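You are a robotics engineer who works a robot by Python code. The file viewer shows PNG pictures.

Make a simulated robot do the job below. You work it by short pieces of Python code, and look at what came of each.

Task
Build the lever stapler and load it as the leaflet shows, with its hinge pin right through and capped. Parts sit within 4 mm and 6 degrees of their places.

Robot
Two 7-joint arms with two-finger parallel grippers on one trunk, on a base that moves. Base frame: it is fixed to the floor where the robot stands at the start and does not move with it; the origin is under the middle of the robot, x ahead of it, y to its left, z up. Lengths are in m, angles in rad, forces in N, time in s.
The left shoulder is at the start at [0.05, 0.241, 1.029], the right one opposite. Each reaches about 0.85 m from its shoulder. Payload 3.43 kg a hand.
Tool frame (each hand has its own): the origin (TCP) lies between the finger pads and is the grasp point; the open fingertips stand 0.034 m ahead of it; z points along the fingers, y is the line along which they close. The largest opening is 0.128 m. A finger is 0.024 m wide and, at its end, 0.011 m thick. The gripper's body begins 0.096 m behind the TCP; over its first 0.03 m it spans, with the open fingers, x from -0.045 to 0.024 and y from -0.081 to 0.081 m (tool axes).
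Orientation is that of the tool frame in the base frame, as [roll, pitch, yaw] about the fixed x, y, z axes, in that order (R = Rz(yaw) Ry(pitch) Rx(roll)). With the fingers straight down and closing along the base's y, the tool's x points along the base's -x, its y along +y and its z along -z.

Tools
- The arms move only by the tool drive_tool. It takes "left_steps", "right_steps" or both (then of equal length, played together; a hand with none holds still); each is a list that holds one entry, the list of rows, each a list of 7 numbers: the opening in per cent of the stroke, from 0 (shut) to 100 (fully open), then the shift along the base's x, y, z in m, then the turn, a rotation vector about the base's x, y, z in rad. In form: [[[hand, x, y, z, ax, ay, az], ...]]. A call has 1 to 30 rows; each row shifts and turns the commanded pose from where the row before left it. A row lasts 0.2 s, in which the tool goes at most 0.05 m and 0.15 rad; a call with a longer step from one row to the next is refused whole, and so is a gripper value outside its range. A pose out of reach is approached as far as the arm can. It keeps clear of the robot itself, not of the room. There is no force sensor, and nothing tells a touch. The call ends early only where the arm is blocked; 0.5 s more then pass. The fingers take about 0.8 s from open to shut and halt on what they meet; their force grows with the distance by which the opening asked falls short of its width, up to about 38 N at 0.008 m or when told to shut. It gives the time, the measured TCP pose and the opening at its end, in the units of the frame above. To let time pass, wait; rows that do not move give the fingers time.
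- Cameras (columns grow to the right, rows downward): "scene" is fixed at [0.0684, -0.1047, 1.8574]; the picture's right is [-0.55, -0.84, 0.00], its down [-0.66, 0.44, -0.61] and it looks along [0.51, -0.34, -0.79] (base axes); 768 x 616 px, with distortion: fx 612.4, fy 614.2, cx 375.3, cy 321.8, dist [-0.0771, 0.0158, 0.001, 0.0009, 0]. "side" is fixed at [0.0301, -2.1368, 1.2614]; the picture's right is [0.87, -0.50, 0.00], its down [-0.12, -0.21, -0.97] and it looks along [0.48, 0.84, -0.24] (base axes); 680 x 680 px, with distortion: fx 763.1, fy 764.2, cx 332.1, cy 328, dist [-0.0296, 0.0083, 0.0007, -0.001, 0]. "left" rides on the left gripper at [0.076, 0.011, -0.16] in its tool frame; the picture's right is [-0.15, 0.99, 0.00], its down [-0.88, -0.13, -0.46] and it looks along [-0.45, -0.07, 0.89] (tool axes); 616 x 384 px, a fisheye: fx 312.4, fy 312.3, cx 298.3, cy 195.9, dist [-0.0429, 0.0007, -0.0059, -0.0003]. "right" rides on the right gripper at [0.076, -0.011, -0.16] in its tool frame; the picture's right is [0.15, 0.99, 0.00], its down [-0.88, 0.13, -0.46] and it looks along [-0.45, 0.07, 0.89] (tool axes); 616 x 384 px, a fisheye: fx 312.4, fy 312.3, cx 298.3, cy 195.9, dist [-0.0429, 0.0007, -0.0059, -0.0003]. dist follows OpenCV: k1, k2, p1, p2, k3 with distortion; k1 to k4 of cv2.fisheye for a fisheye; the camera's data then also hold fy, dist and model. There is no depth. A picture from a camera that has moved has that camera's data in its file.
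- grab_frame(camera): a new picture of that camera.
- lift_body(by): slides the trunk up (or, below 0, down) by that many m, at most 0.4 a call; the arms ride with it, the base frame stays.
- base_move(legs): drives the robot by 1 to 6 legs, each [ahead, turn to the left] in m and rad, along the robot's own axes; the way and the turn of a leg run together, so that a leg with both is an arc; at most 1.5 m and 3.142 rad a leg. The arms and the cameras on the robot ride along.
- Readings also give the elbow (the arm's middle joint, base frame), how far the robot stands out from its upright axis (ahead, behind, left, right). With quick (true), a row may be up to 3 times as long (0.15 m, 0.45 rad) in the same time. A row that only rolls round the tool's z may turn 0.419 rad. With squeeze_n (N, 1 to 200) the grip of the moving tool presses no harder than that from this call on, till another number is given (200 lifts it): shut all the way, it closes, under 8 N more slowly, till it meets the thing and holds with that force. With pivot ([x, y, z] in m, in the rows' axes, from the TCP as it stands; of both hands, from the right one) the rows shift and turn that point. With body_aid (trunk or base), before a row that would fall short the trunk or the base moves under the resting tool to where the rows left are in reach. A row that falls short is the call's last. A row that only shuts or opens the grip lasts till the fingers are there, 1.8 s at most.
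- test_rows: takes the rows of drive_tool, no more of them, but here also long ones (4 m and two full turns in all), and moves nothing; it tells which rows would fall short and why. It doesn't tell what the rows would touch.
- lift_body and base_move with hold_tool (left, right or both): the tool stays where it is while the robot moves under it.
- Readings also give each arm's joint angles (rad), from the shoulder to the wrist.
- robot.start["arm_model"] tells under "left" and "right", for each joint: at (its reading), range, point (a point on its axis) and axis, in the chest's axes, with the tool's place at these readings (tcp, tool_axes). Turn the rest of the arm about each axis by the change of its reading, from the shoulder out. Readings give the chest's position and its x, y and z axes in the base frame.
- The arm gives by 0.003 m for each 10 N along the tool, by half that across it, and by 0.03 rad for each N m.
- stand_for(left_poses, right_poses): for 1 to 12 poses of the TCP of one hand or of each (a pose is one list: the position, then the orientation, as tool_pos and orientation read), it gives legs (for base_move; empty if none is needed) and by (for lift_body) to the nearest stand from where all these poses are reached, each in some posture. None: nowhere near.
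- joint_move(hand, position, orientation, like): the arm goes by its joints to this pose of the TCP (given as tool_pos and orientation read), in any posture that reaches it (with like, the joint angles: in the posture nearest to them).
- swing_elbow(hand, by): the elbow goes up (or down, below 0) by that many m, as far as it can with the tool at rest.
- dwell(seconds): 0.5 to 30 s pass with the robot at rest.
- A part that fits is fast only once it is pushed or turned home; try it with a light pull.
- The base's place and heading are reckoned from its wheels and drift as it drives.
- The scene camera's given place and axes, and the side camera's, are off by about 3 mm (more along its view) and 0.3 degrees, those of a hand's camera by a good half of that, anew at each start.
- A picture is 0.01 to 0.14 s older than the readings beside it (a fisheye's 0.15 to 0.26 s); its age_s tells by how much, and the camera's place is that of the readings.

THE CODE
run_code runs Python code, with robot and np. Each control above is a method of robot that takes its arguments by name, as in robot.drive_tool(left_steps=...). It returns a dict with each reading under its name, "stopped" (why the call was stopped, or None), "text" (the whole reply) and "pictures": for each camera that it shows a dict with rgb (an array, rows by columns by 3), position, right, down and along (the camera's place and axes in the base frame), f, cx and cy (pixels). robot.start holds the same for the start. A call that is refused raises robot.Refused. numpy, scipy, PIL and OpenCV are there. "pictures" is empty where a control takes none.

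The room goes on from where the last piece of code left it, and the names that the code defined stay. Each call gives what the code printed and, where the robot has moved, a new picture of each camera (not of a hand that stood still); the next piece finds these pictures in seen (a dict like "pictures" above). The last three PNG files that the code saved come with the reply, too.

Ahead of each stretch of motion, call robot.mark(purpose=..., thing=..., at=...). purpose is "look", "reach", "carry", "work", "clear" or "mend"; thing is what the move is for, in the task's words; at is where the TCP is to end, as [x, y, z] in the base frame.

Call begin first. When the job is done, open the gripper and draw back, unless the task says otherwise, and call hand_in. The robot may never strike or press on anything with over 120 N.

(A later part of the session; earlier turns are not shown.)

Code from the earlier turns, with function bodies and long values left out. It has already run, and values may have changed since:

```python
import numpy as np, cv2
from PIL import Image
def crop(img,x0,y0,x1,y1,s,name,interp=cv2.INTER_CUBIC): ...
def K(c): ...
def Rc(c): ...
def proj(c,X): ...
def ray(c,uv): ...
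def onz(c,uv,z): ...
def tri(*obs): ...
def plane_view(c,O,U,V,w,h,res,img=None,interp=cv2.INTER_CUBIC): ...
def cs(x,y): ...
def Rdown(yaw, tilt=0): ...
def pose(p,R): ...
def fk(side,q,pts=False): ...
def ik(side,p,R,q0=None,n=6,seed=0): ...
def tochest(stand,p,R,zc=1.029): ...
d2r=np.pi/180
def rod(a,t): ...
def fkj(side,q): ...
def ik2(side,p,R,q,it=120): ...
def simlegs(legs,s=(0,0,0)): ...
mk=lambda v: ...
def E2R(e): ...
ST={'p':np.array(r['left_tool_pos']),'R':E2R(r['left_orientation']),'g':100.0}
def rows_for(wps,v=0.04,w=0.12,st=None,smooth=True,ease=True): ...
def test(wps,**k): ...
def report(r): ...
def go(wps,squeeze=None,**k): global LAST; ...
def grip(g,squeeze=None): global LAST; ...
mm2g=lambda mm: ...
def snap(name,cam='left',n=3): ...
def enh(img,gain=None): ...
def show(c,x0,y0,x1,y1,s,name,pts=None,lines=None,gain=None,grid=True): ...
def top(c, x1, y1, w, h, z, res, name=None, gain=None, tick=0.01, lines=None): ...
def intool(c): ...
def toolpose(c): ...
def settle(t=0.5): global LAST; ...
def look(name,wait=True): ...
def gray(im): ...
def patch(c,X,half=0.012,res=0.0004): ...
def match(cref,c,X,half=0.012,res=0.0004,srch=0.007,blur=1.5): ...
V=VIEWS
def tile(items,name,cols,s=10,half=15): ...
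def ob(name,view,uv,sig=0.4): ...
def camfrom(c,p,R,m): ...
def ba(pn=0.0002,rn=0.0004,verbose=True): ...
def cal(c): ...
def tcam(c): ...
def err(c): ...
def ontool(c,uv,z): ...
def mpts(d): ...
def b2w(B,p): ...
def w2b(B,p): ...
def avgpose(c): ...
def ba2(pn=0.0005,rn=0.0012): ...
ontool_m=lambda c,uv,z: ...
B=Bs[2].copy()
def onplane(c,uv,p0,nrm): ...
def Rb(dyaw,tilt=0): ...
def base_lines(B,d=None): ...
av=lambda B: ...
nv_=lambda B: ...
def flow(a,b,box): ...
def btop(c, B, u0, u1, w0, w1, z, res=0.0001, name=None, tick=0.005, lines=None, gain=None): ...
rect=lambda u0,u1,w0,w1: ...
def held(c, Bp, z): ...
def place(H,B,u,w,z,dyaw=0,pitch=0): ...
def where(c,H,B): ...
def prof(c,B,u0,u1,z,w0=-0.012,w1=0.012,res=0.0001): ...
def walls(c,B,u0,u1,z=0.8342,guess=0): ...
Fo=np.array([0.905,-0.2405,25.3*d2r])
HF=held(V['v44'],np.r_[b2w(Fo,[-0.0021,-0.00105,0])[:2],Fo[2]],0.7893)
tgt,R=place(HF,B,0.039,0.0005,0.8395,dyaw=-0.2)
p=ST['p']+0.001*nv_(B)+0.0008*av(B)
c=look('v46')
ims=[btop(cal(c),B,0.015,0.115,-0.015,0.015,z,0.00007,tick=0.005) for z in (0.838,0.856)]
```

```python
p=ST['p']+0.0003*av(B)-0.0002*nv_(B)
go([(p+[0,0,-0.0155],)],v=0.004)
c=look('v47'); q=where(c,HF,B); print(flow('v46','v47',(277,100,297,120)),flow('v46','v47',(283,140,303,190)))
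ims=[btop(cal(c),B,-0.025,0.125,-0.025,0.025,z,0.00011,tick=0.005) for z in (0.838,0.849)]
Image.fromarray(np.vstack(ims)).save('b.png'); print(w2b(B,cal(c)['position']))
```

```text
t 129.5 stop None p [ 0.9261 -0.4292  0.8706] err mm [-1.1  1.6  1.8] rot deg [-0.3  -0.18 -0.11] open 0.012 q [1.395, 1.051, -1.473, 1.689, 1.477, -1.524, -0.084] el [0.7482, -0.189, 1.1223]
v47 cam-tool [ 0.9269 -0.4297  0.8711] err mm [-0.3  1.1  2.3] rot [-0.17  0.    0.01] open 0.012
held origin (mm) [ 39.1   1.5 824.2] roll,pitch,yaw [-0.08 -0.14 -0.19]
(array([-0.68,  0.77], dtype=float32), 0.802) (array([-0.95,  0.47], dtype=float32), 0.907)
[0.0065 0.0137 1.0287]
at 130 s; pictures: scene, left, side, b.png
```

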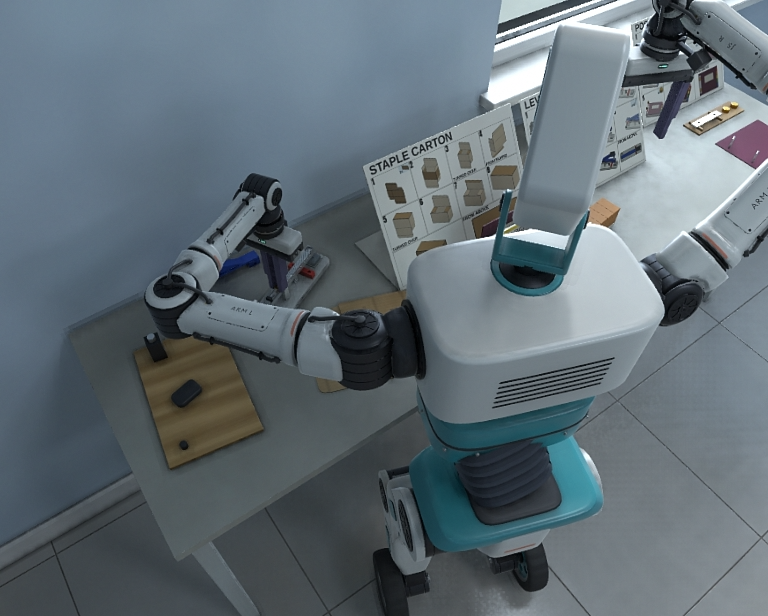

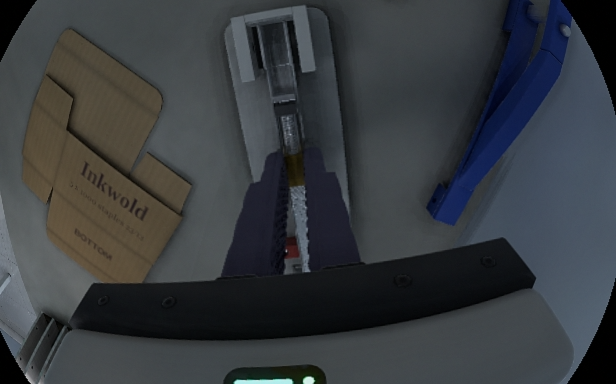

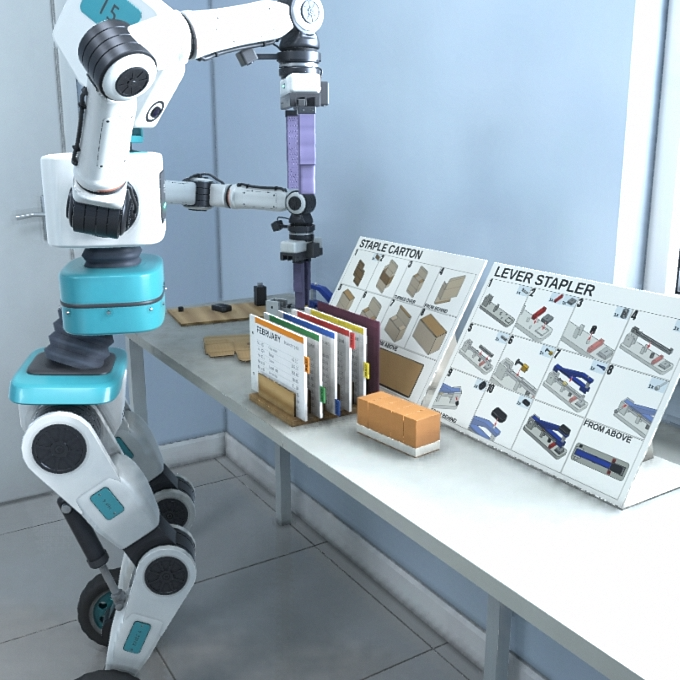

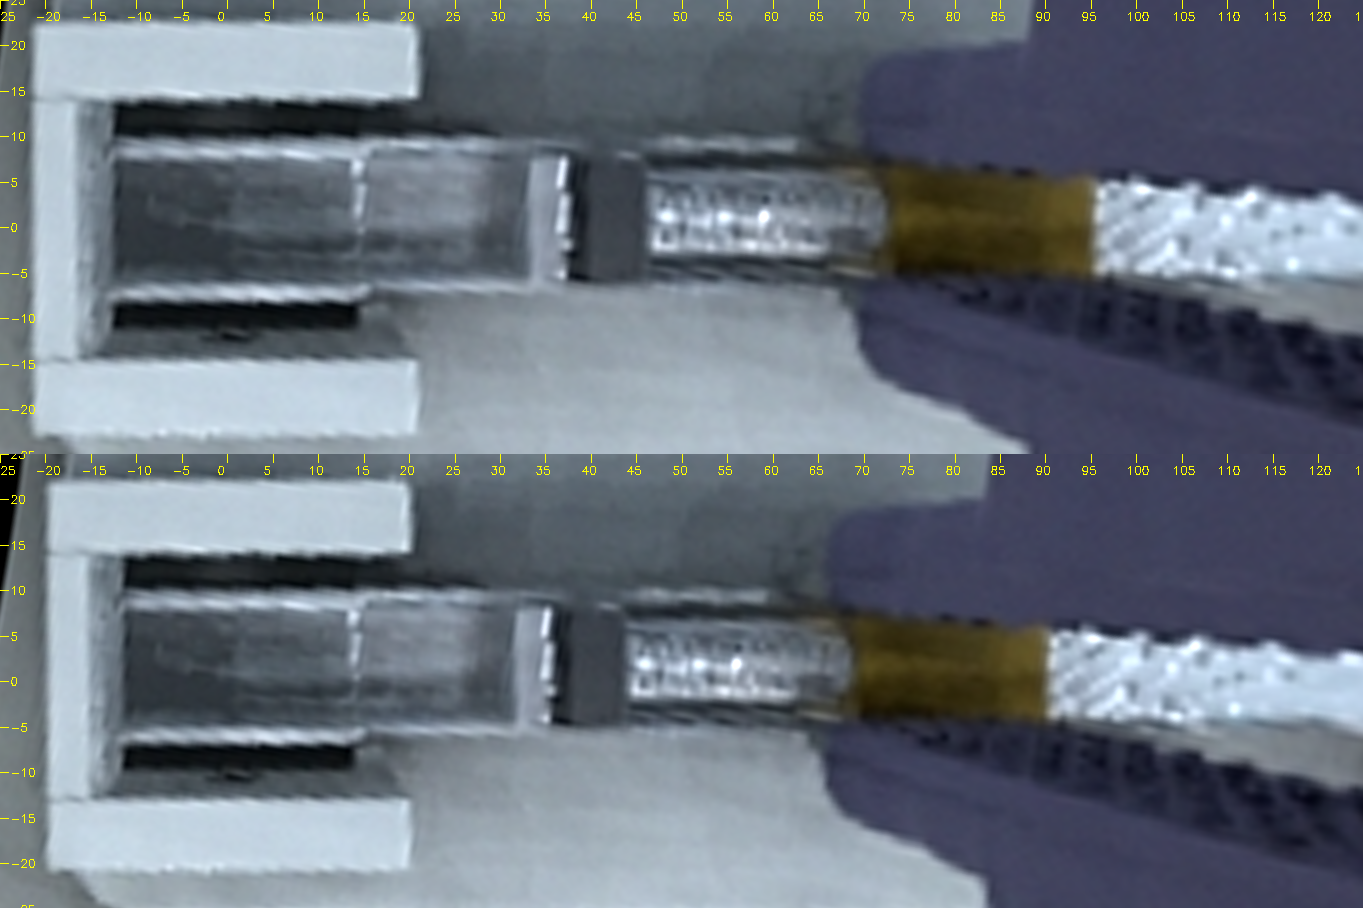

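```python
robot.mark(purpose='work',thing='magazine',at=(ST['p']-0.002*av(B)).tolist())
go([(ST['p']-0.0021*av(B)-0.0003*nv_(B),)],v=0.002)
c=look('v48'); q=where(c,HF,B)
print('cheeks',flow('v47','v48',(228,5,258,90)),flow('v47','v48',(295,2,322,80)),'mag',flow('v47','v48',(262,55,295,103)),'fol',flow('v47','v48',(276,108,298,150)))
ims=[btop(cal(c),B,-0.025,0.065,-0.025,0.025,z,0.00007,tick=0.005) for z in (0.8435,0.849)]
Image.fromarray(np.vstack(ims)).save('b.png'); print(w2b(B,cal(c)['position']))
```

```text
t 130.7 stop None p [ 0.9244 -0.4279  0.8708] err mm [-1.6  1.2  2. ] rot deg [-0.22 -0.21  0.06] open 0.012 q [1.395, 1.058, -1.473, 1.698, 1.475, -1.524, -0.08] el [0.7457, -0.1856, 1.1217]
v48 cam-tool [ 0.9243 -0.4286  0.8703] err mm [-1.6  0.5  1.5] rot [-0.11 -0.13  0.09] open 0.012
held origin (mm) [ 36.9  -0.2 823.4] roll,pitch,yaw [ 0.07 -0.16 -0.11]
cheeks (array([0.74, 2.97], dtype=float32), 0.994) (array([0.84, 3.1 ], dtype=float32), 0.994) mag (array([0.6 , 2.42], dtype=float32), 0.903) fol (array([0.17, 0.08], dtype=float32), 0.975)
[0.0042 0.0114 1.0279]
at 131 s; pictures: scene, side, b.png
```

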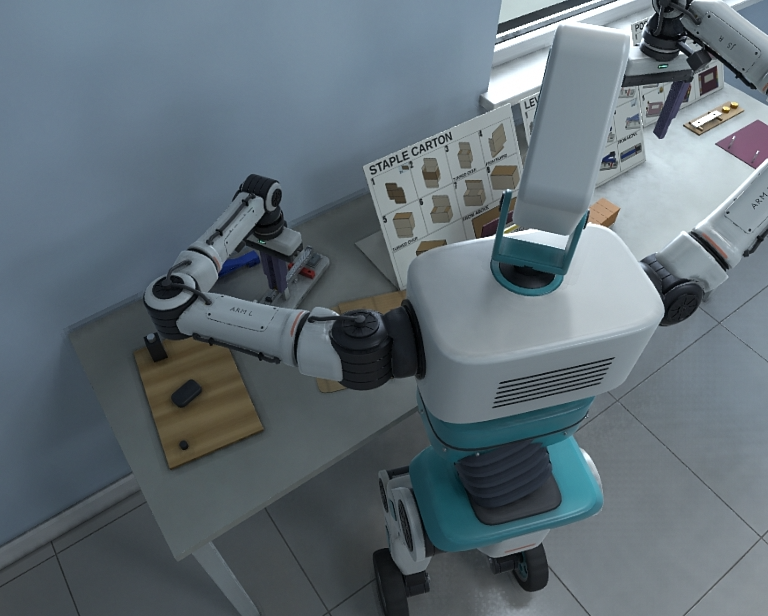

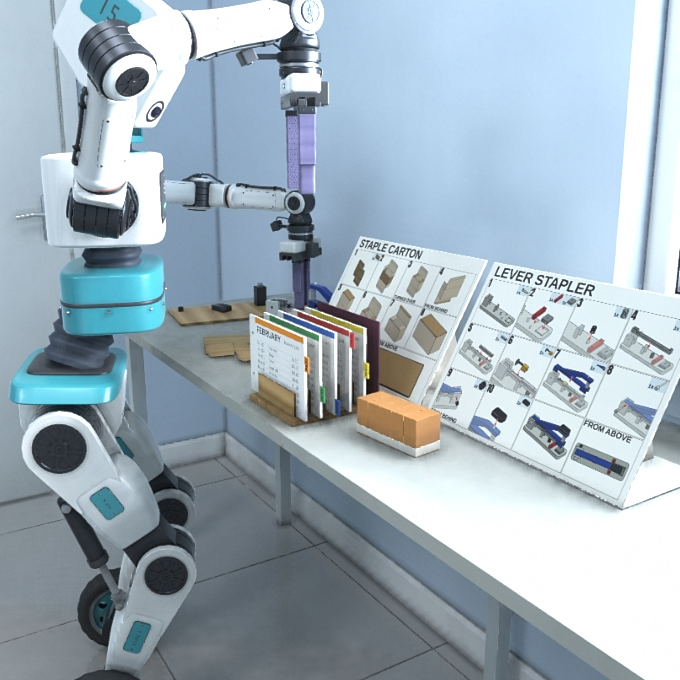

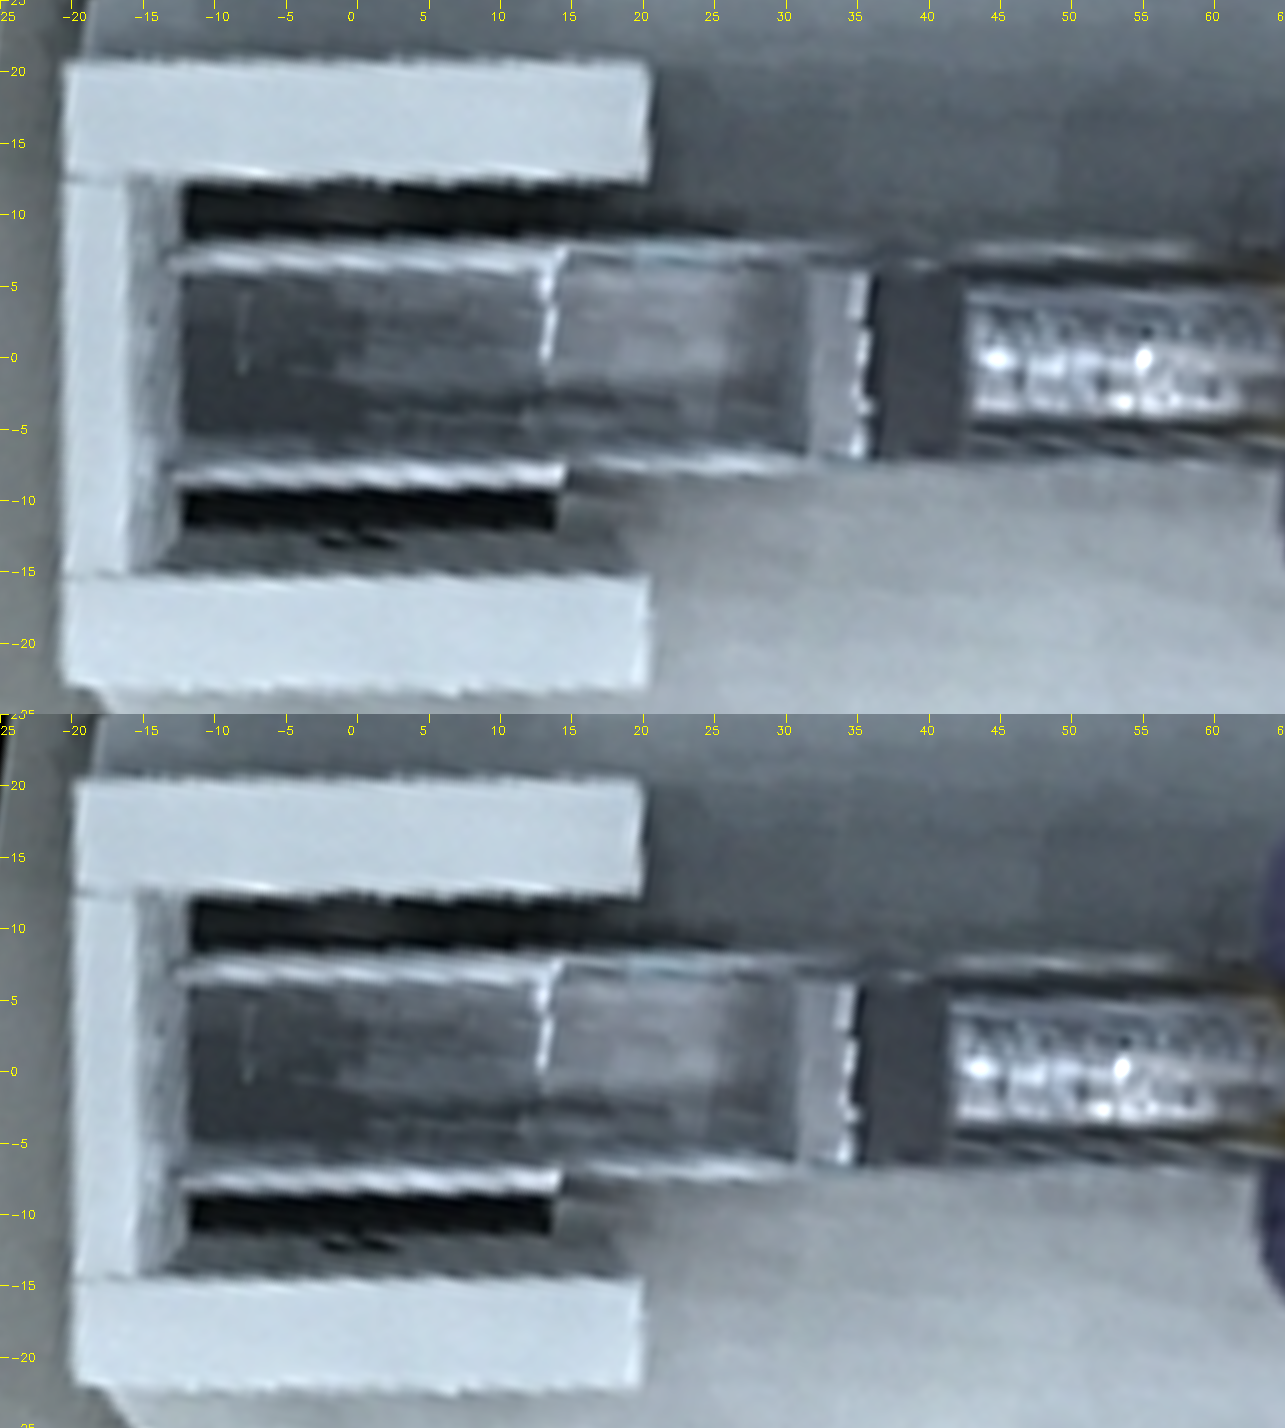

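```python
go([(ST['p']-0.0007*av(B),),(ST['p']-0.0007*av(B)+[0,0,-0.003],)],v=0.002,smooth=False)
c=look('v49'); q=where(c,HF,B)
print('cheeks',flow('v48','v49',(228,5,258,90)),flow('v48','v49',(295,2,322,80)),'mag',flow('v48','v49',(268,58,292,103)),'fol',flow('v48','v49',(276,108,298,150)))
ims=[btop(cal(c),B,-0.025,0.065,-0.025,0.025,z,0.00007,tick=0.005) for z in (0.8435,0.849)]
Image.fromarray(np.vstack(ims)).save('b.png'); print(w2b(B,cal(c)['position']))
```

```text
t 131.9 stop None p [ 0.9241 -0.4275  0.8707] err mm [-1.5  1.   4.9] rot deg [-0.17 -0.31  0.06] open 0.012 q [1.393, 1.059, -1.471, 1.698, 1.473, -1.522, -0.08] el [0.7455, -0.1869, 1.1229]
v49 cam-tool [ 0.9254 -0.4285  0.8714] err mm [-0.2  0.   5.6] rot [-0.11 -0.26  0.18] open 0.012
held origin (mm) [ 37.4   0.8 824.4] roll,pitch,yaw [ 0.18 -0.22 -0.02]
cheeks (array([0.06, 0.1 ], dtype=float32), 0.997) (array([0.06, 0.12], dtype=float32), 0.998) mag (array([0.03, 0.16], dtype=float32), 0.988) fol (array([-0.02, -0.2 ], dtype=float32), 0.984)
[0.0044 0.012  1.0289]
at 132 s; pictures: scene, side, b.png
```

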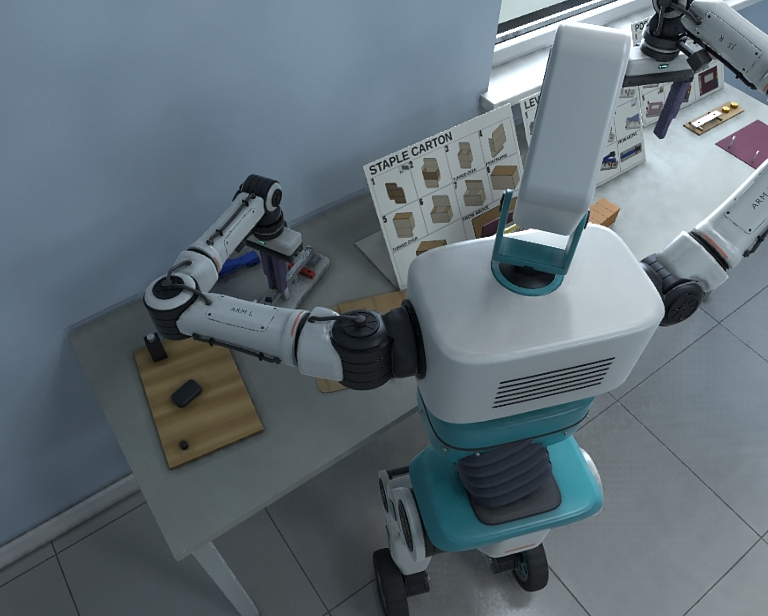

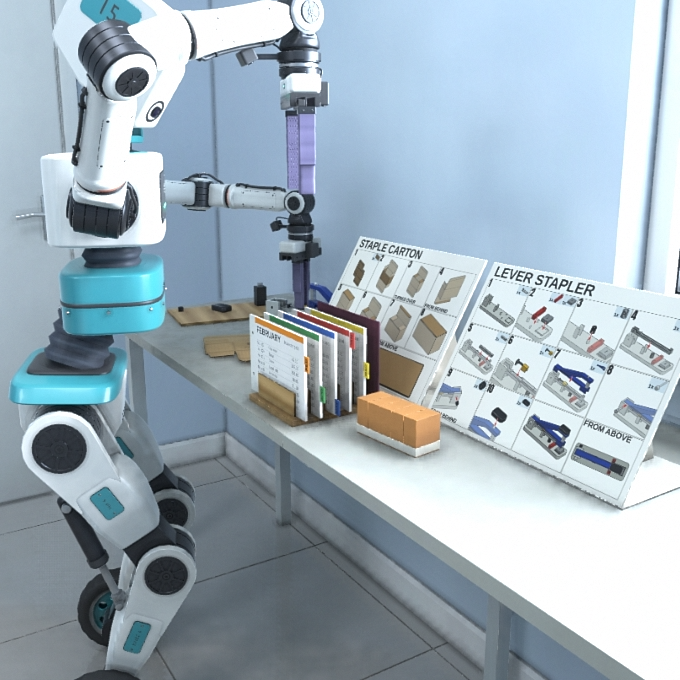

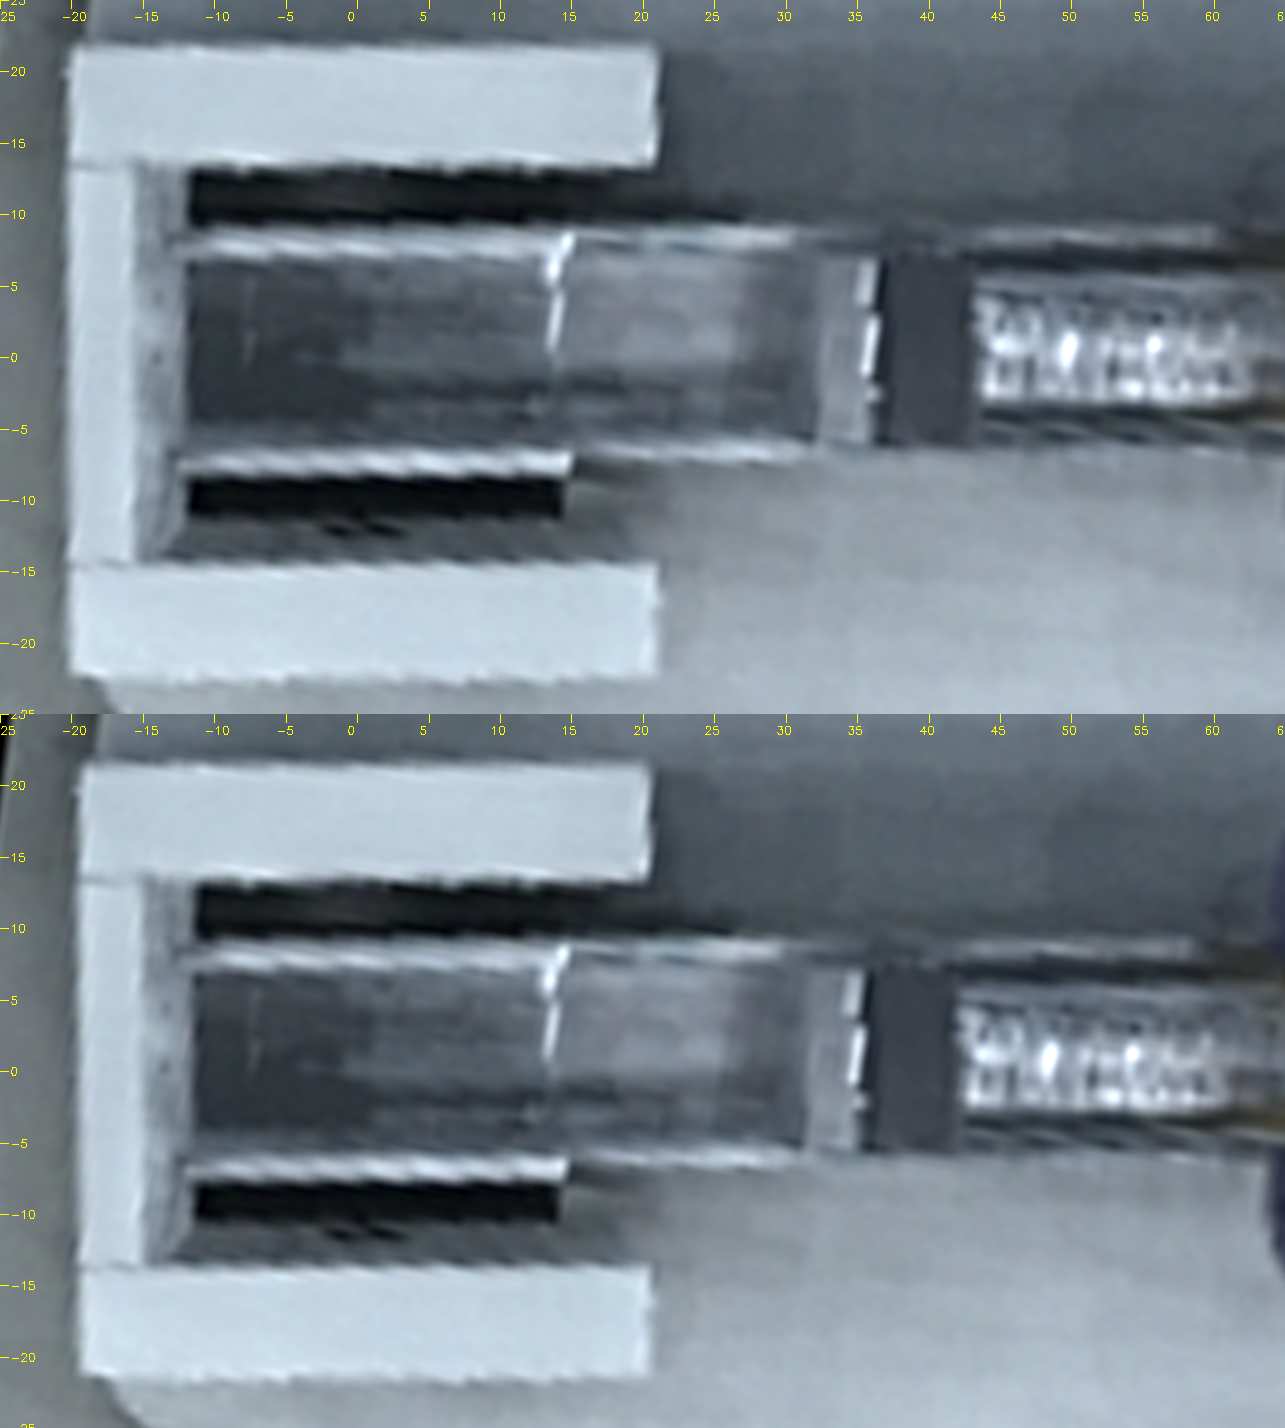

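```python
robot.mark(purpose='clear',thing='follower',at=(ST['p']+[0,0,0.05]).tolist())
go([(ST['p']+0.0005*av(B)+[0,0,0.0035],)])
grip(mm2g(26),squeeze=200)
c=look('v50')
Lv=np.array([1.078,-0.425,93.5*d2r])
def bside(c,B,u0,u1,z0,z1,w,res=0.0002,tick=0.01,gain=None,name=None):
    im=enh(plane_view(c,b2w(B,[u0,w,z1]),av(B),[0,0,-1],u1-u0,z1-z0,res,c['f32']),gain).copy()
    for k in range(int(np.ceil(u0/tick)),int(np.floor(u1/tick))+1):
        x=int(round((k*tick-u0)/res)); cv2.line(im,(x,0),(x,8),(255,255,0),1); cv2.putText(im,'%g'%round(k*tick*1000,1),(x-10,20),0,0.38,(255,255,0),1)
    for k in range(int(np.ceil(z0/tick)),int(np.floor(z1/tick))+1):
        y=int(round((z1-k*tick)/res)); cv2.line(im,(0,y),(8,y),(255,255,0),1); cv2.putText(im,'%g'%round(k*tick*1000,1),(10,y+4),0,0.38,(255,255,0),1)
    if name: Image.fromarray(im).save(name)
    return im
for k in ['v3','v25','v34','v42','v43','v17','v18','v50']: print(k,w2b(Lv,cal(k)['position']))
ims=[bside(cal(k),Lv,-0.03,0.245,0.77,0.88,0.013,0.00025,gain=2.2) for k in ['v25','v18','v50']]
Image.fromarray(np.vstack(ims)).save('a.png')
i1=show(V['v3'],400,60,480,150,8,'b.png',gain=2.5); i2=show(V['v34'],410,50,490,140,8,'b.png',gain=2.5); i3=show(V['v44'],30,190,110,280,8,'b.png',gain=2.5); i4=show(V['v42'],415,110,495,200,8,'b.png',gain=2.5)
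Image.fromarray(np.vstack([np.hstack([i1,i2]),np.hstack([i3,i4])])).save('b.png')
i1=show(V['v37'],485,190,575,295,7,'c.png',gain=2.5); i2=show(V['v25'],480,20,570,125,7,'c.png',gain=2.5); i3=show(V['v17'],100,195,190,300,7,'c.png',gain=2.5); i4=show(V['v36'],470,170,560,275,7,'c.png',gain=2.5)
Image.fromarray(np.vstack([np.hstack([i1,i2]),np.hstack([i3,i4])])).save('c.png')
```

```text
t 132.8 stop None p [ 0.9241 -0.4274  0.8706] err mm [-1.8  1.5  1.3] rot deg [-0.27 -0.23  0.06] open 0.012 q [1.393, 1.061, -1.47, 1.7, 1.475, -1.522, -0.08] el [0.7455, -0.1869, 1.1229]
t 133.6 stop None p [ 0.9252 -0.4263  0.8699] err mm [-0.7  2.6  0.6] rot deg [ 0.02  0.19 -0.06] open 0.0257 q [1.393, 1.059, -1.471, 1.693, 1.478, -1.529, -0.087] el [0.7455, -0.1869, 1.1229]
v50 cam-tool [ 0.9262 -0.4268  0.8711] err mm [0.4 2.1 1.8] rot [-0.1   0.08  0.18] open 0.0257
v3 [0.0144 0.1195 1.0339]
v25 [0.0369 0.1534 1.038 ]
v34 [-0.015   0.1321  1.0278]
v42 [0.04   0.1534 1.025 ]
v43 [0.1983 0.1977 1.025 ]
v17 [0.2175 0.206  1.019 ]
v18 [0.2152 0.2049 0.9889]
v50 [0.0807 0.1716 1.0288]
at 134 s; pictures: scene, left, side, a.png, b.png, c.png
```

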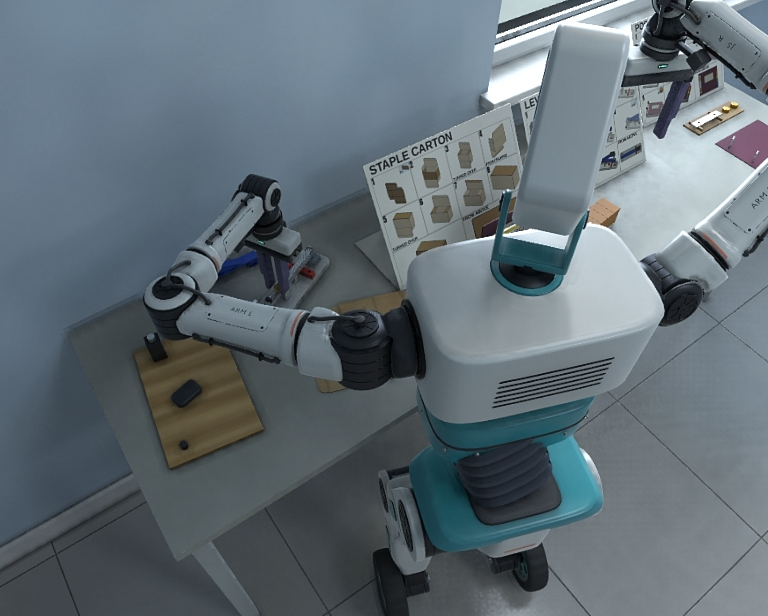

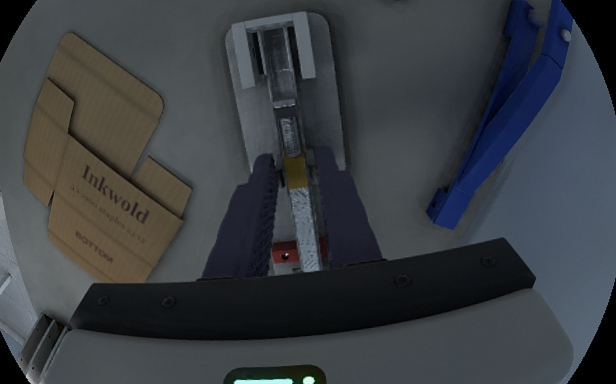

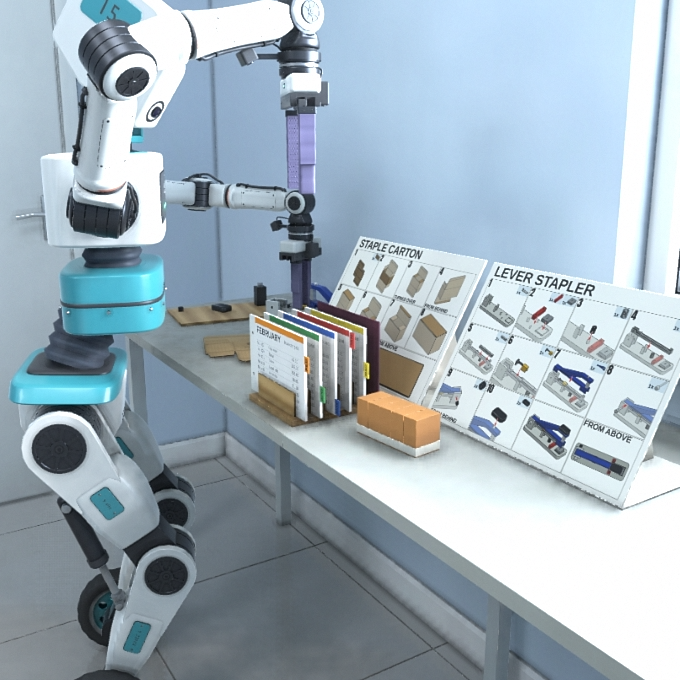

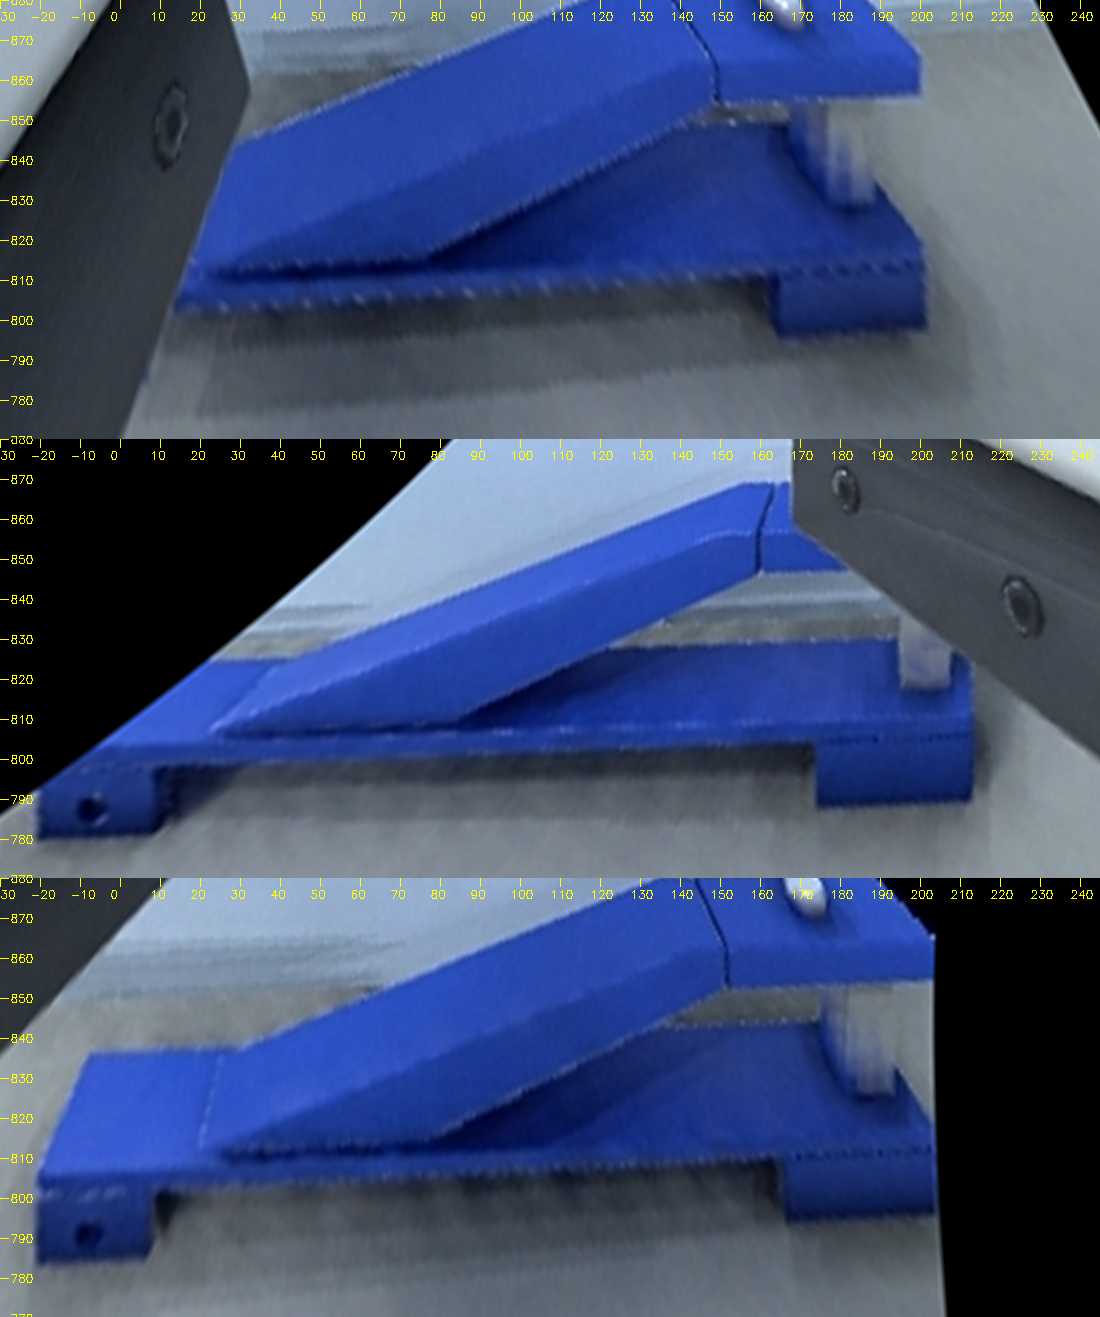

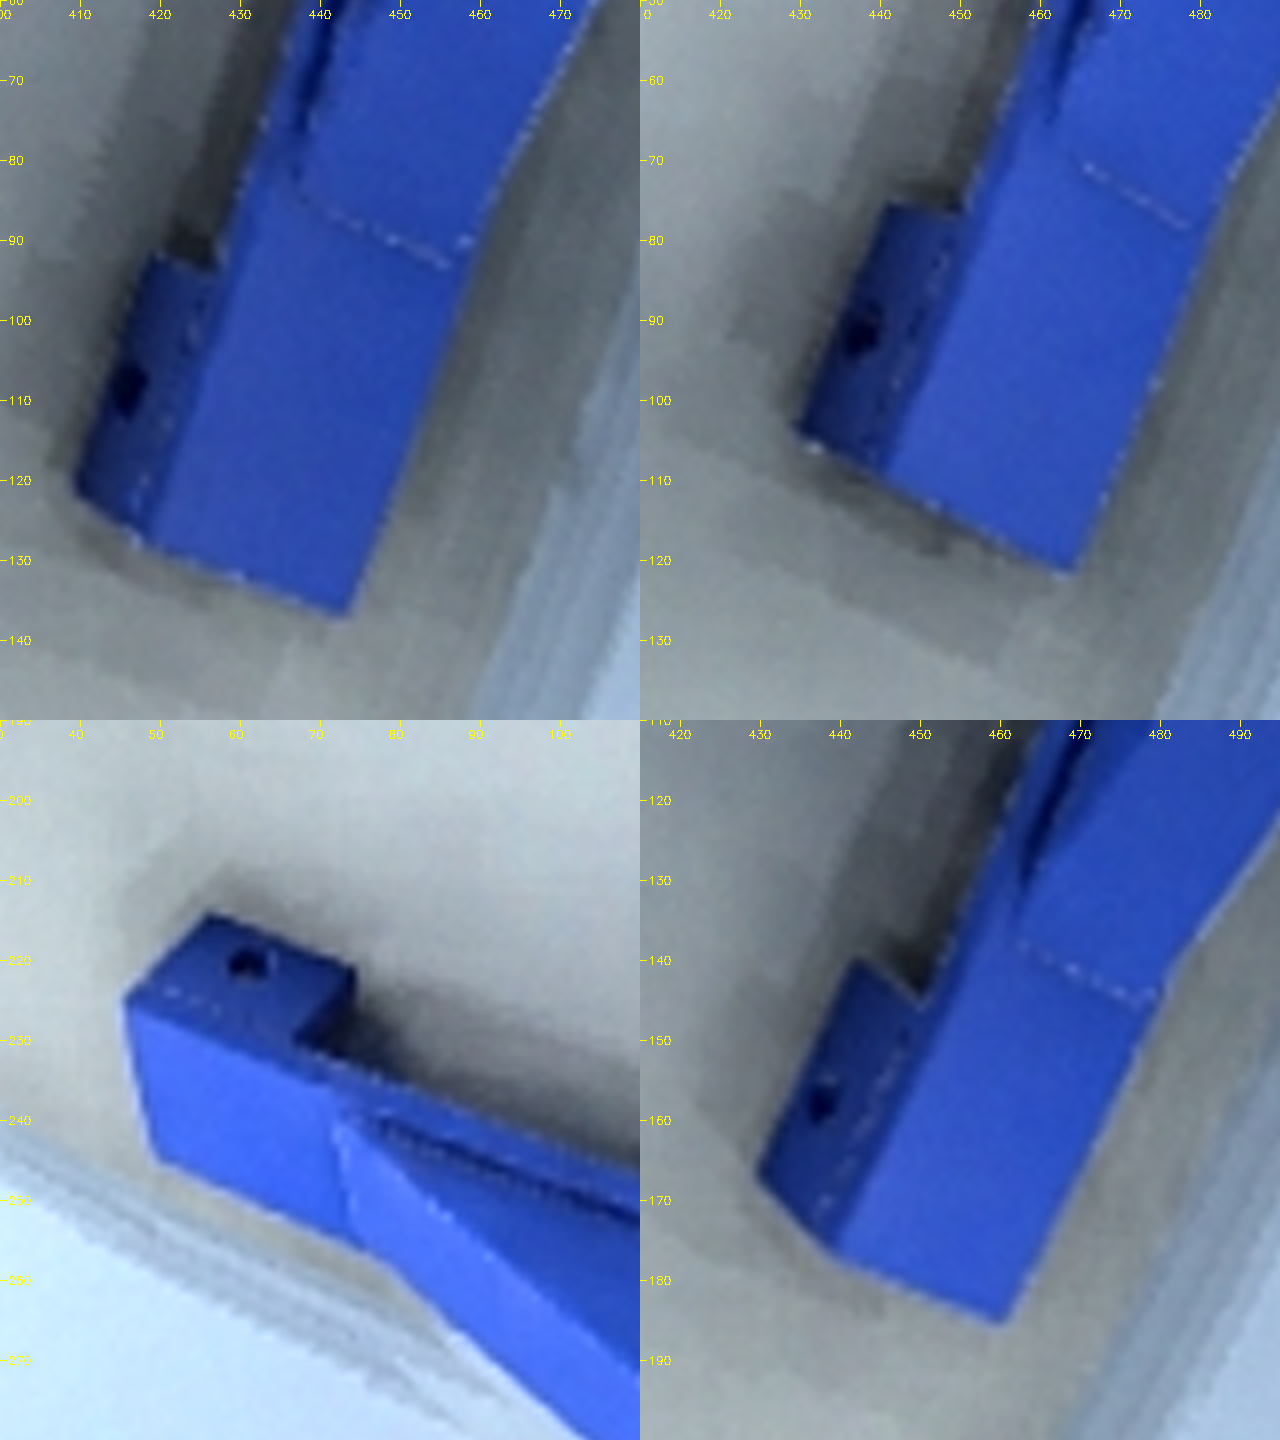

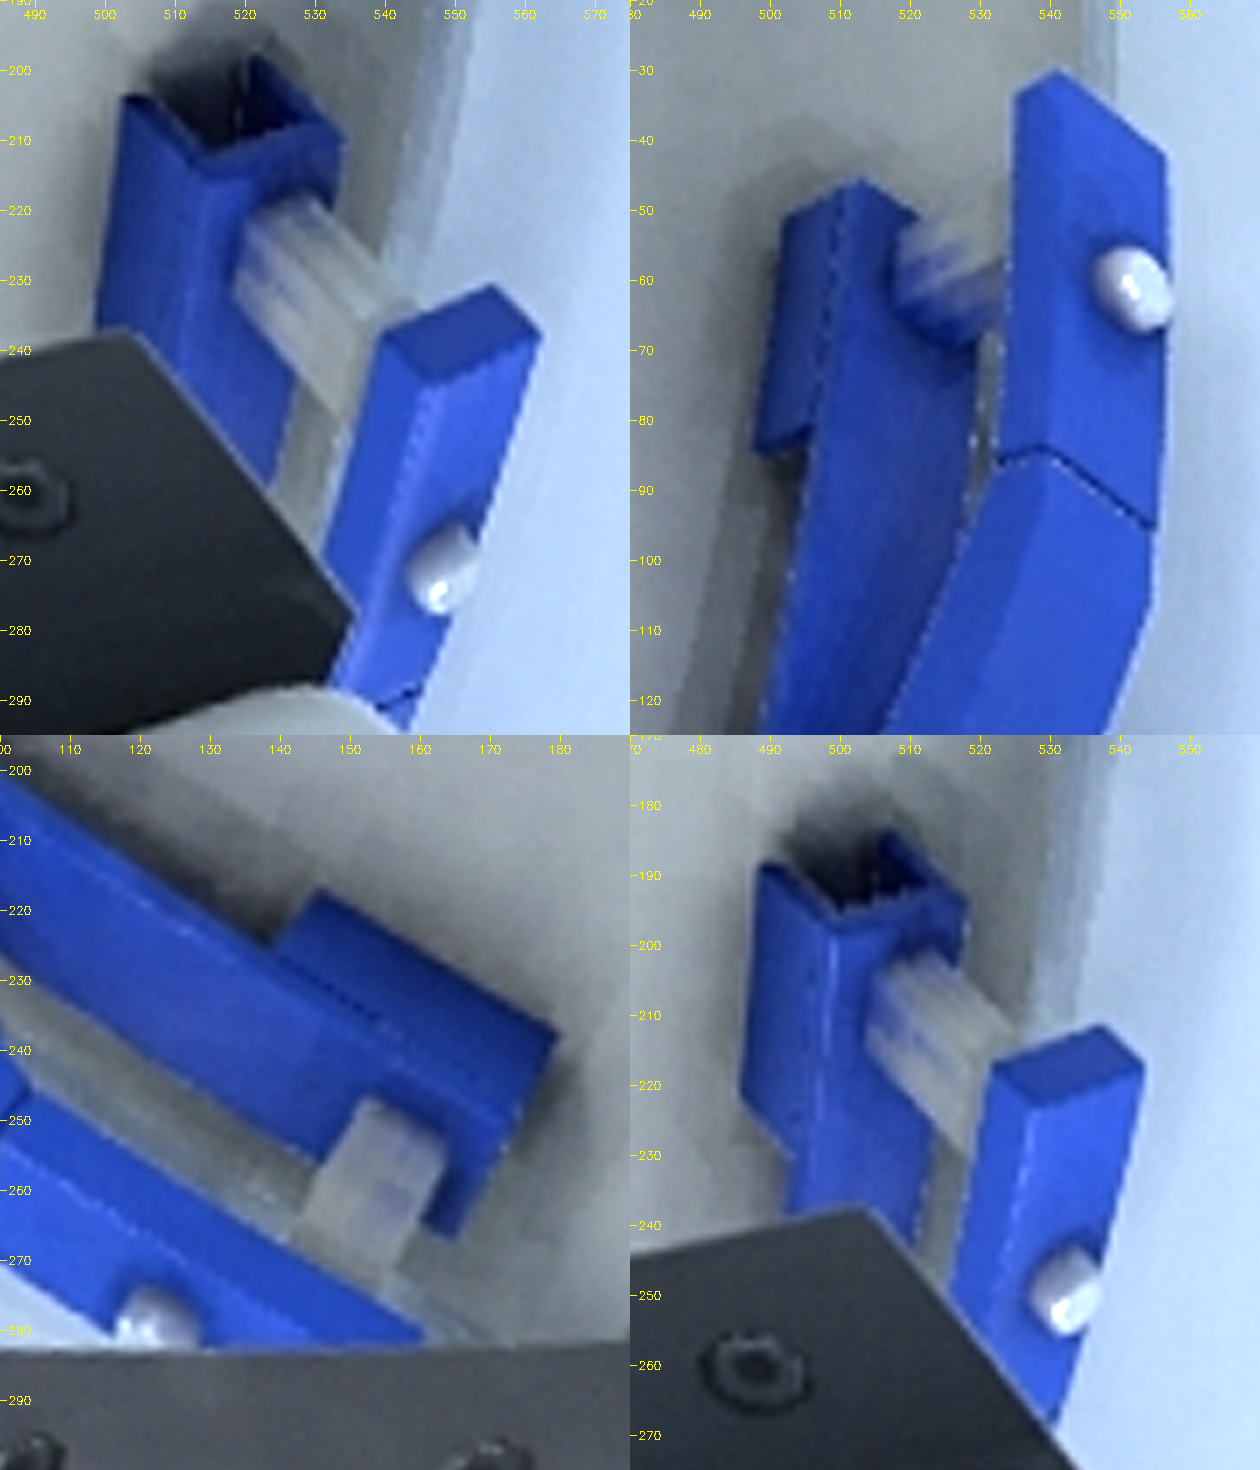

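```python
np.set_printoptions(precision=4,suppress=True)
LO={'hole':{'v3':(416,108.5),'v34':(437.7,91.3),'v44':(61,220.5),'v42':(437.7,158)},
'rtn':{'v3':(418.5,128),'v34':(440.5,110),'v44':(45.5,225),'v42':(439,176.5)},
'rtf':{'v3':(443.5,137),'v34':(464,121.7),'v44':(49.5,244.5),'v42':(460.5,185.5)},
'ebf':{'v3':(419,91.5),'v34':(441,75.5),'v44':(74.5,221),'v42':(442,139.7)},
'peg':{'v37':(548,273),'v25':(552.5,61.5),'v36':(532.5,251)},
'hn':{'v37':(546,245),'v36':(527.5,224),'v25':(541,30)},
'hf':{'v37':(562.3,238),'v36':(543.5,217.5),'v25':(556.5,42.5)}}
for n,o in LO.items():
    X,e=tri(*[(cal(v),uv) for v,uv in o.items()]); print(n,X,e)
for v in ['v3','v34','v44','v42','v37','v25','v36']: print(v,cal(v)['position'])
c=snap('sc1','scene'); Image.fromarray(c['rgb']).save('a.png')
show(V['v44'],0,0,616,384,2,'b.png'); show(V['v3'],0,0,616,384,2,'c.png')
```

```text
hole [ 1.0643 -0.4338  0.7906] [array([-0.3,  1. ]), array([-0.4, -0.8]), array([0.2, 0.6]), array([ 0.1, -0.1])]
rtn [ 1.066  -0.4467  0.8044] [array([-0.5,  0.4]), array([-0.6, -1.4]), array([0.5, 0.8]), array([-0. ,  1.3])]
rtf [ 1.0907 -0.446   0.8051] [array([-0.5,  0.4]), array([-0.6, -1.1]), array([0.4, 0.8]), array([-0. ,  0.9])]
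ebf [ 1.0646 -0.4191  0.7834] [array([-0.4,  0.7]), array([-0.6, -1.3]), array([0.4, 0.9]), array([-0.1,  0.8])]
peg [ 1.0746 -0.2415  0.857 ] [array([0.5, 0.4]), array([-0.4, -0. ]), array([-0.1, -0.3])]
hn [ 1.0638 -0.2119  0.8518] [array([-0.2,  0.6]), array([ 0. , -0.6]), array([0.1, 0. ])]
hf [ 1.0846 -0.2112  0.8519] [array([-0.2,  0.1]), array([ 0.1, -0.1]), array([0.1, 0. ])]
v3 [ 0.9578 -0.418   1.0339]
v34 [ 0.9471 -0.4481  1.0278]
v44 [ 0.8694 -0.2455  0.9939]
v42 [ 0.9225 -0.3945  1.025 ]
v37 [ 0.9018 -0.0584  0.99  ]
v25 [ 0.9227 -0.3975  1.038 ]
v36 [ 0.8992 -0.0579  1.0224]
at 134 s; pictures: a.png, b.png, c.png
```

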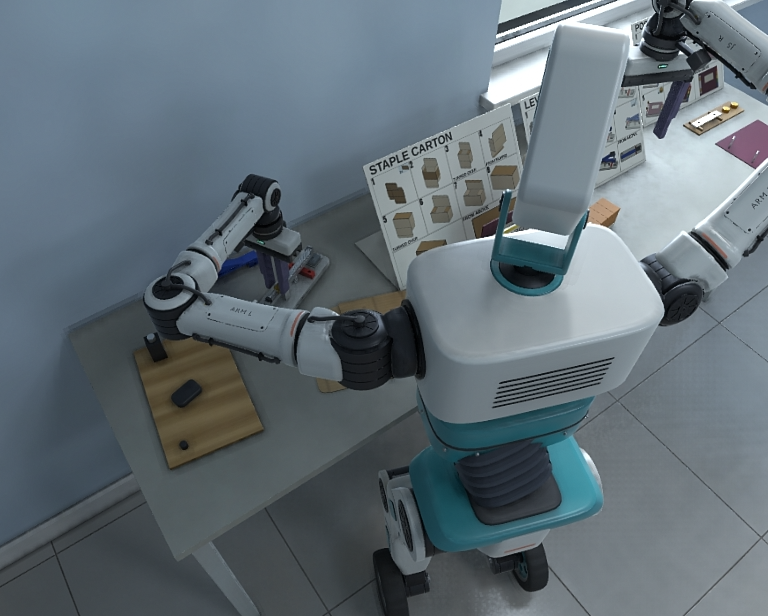

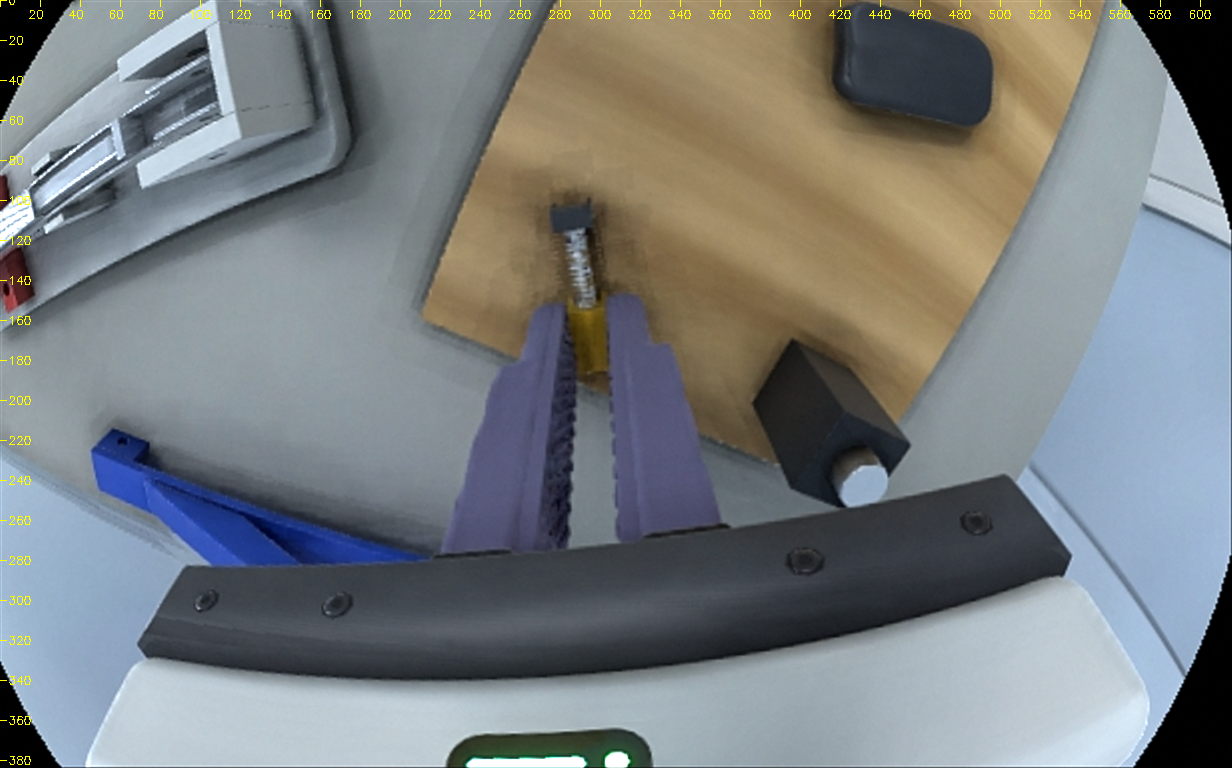

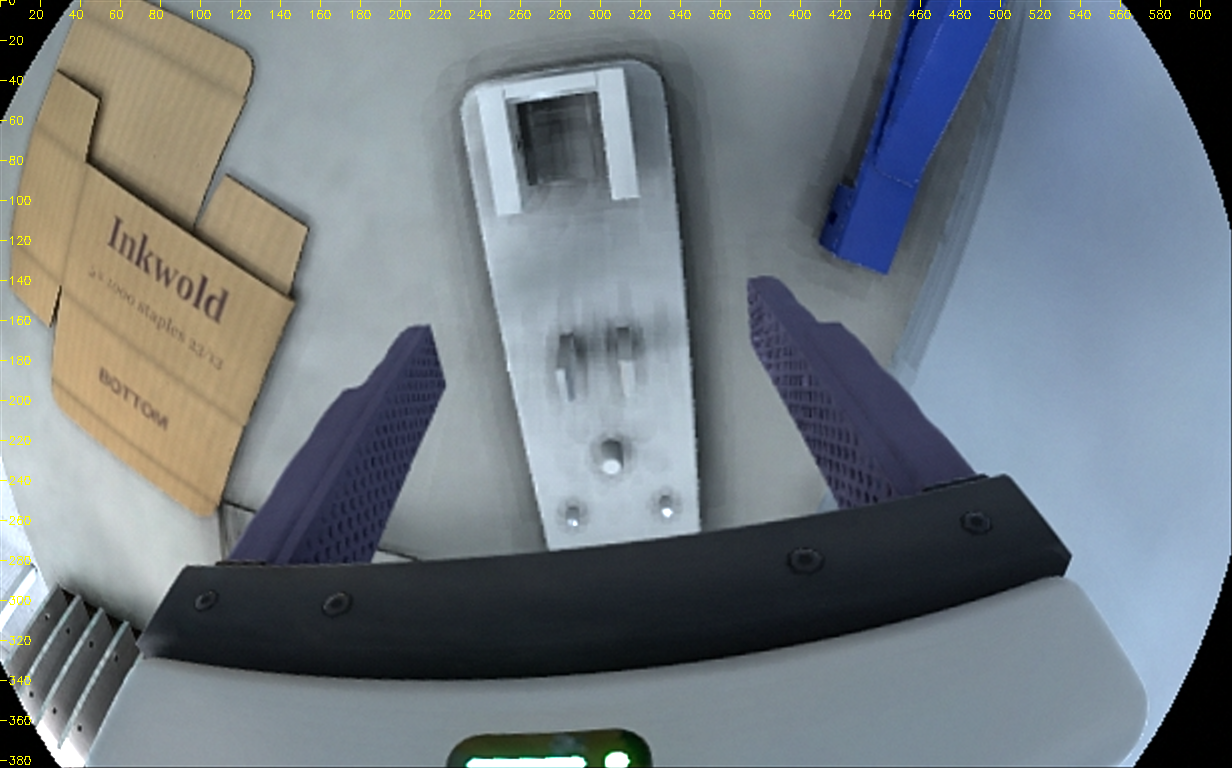

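```python
for k in ['s1','s2','s3','d1','v0']:
    c=V[k]; print(k,c['rgb'].shape,np.round(c['position'],3))
c=V['s1']; Image.fromarray(c['rgb']).save('a.png')
Lv=np.array([1.0775,-0.4335,91*d2r])
ims=[bside(cal(v),Lv,-0.03,0.25,0.775,0.87,0.0128,res=0.0002) for v in ['v44','v37','v25']]
Image.fromarray(np.vstack(ims)).save('b.png')
ims=[bside(cal(v),Lv,-0.03,0.25,0.775,0.87,0.0128,res=0.0002) for v in ['v43','v36','v34']]
Image.fromarray(np.vstack(ims)).save('c.png')
```

```text
s1 (616, 768, 3) [ 0.068 -0.105  1.857]
s2 (616, 768, 3) [ 0.068 -0.105  1.857]
s3 (616, 768, 3) [ 0.068 -0.105  1.857]
d1 (680, 680, 3) [ 0.03  -2.137  1.261]
v0 (384, 616, 3) [ 0.721 -0.665  1.411]
at 134 s; pictures: a.png, b.png, c.png
```

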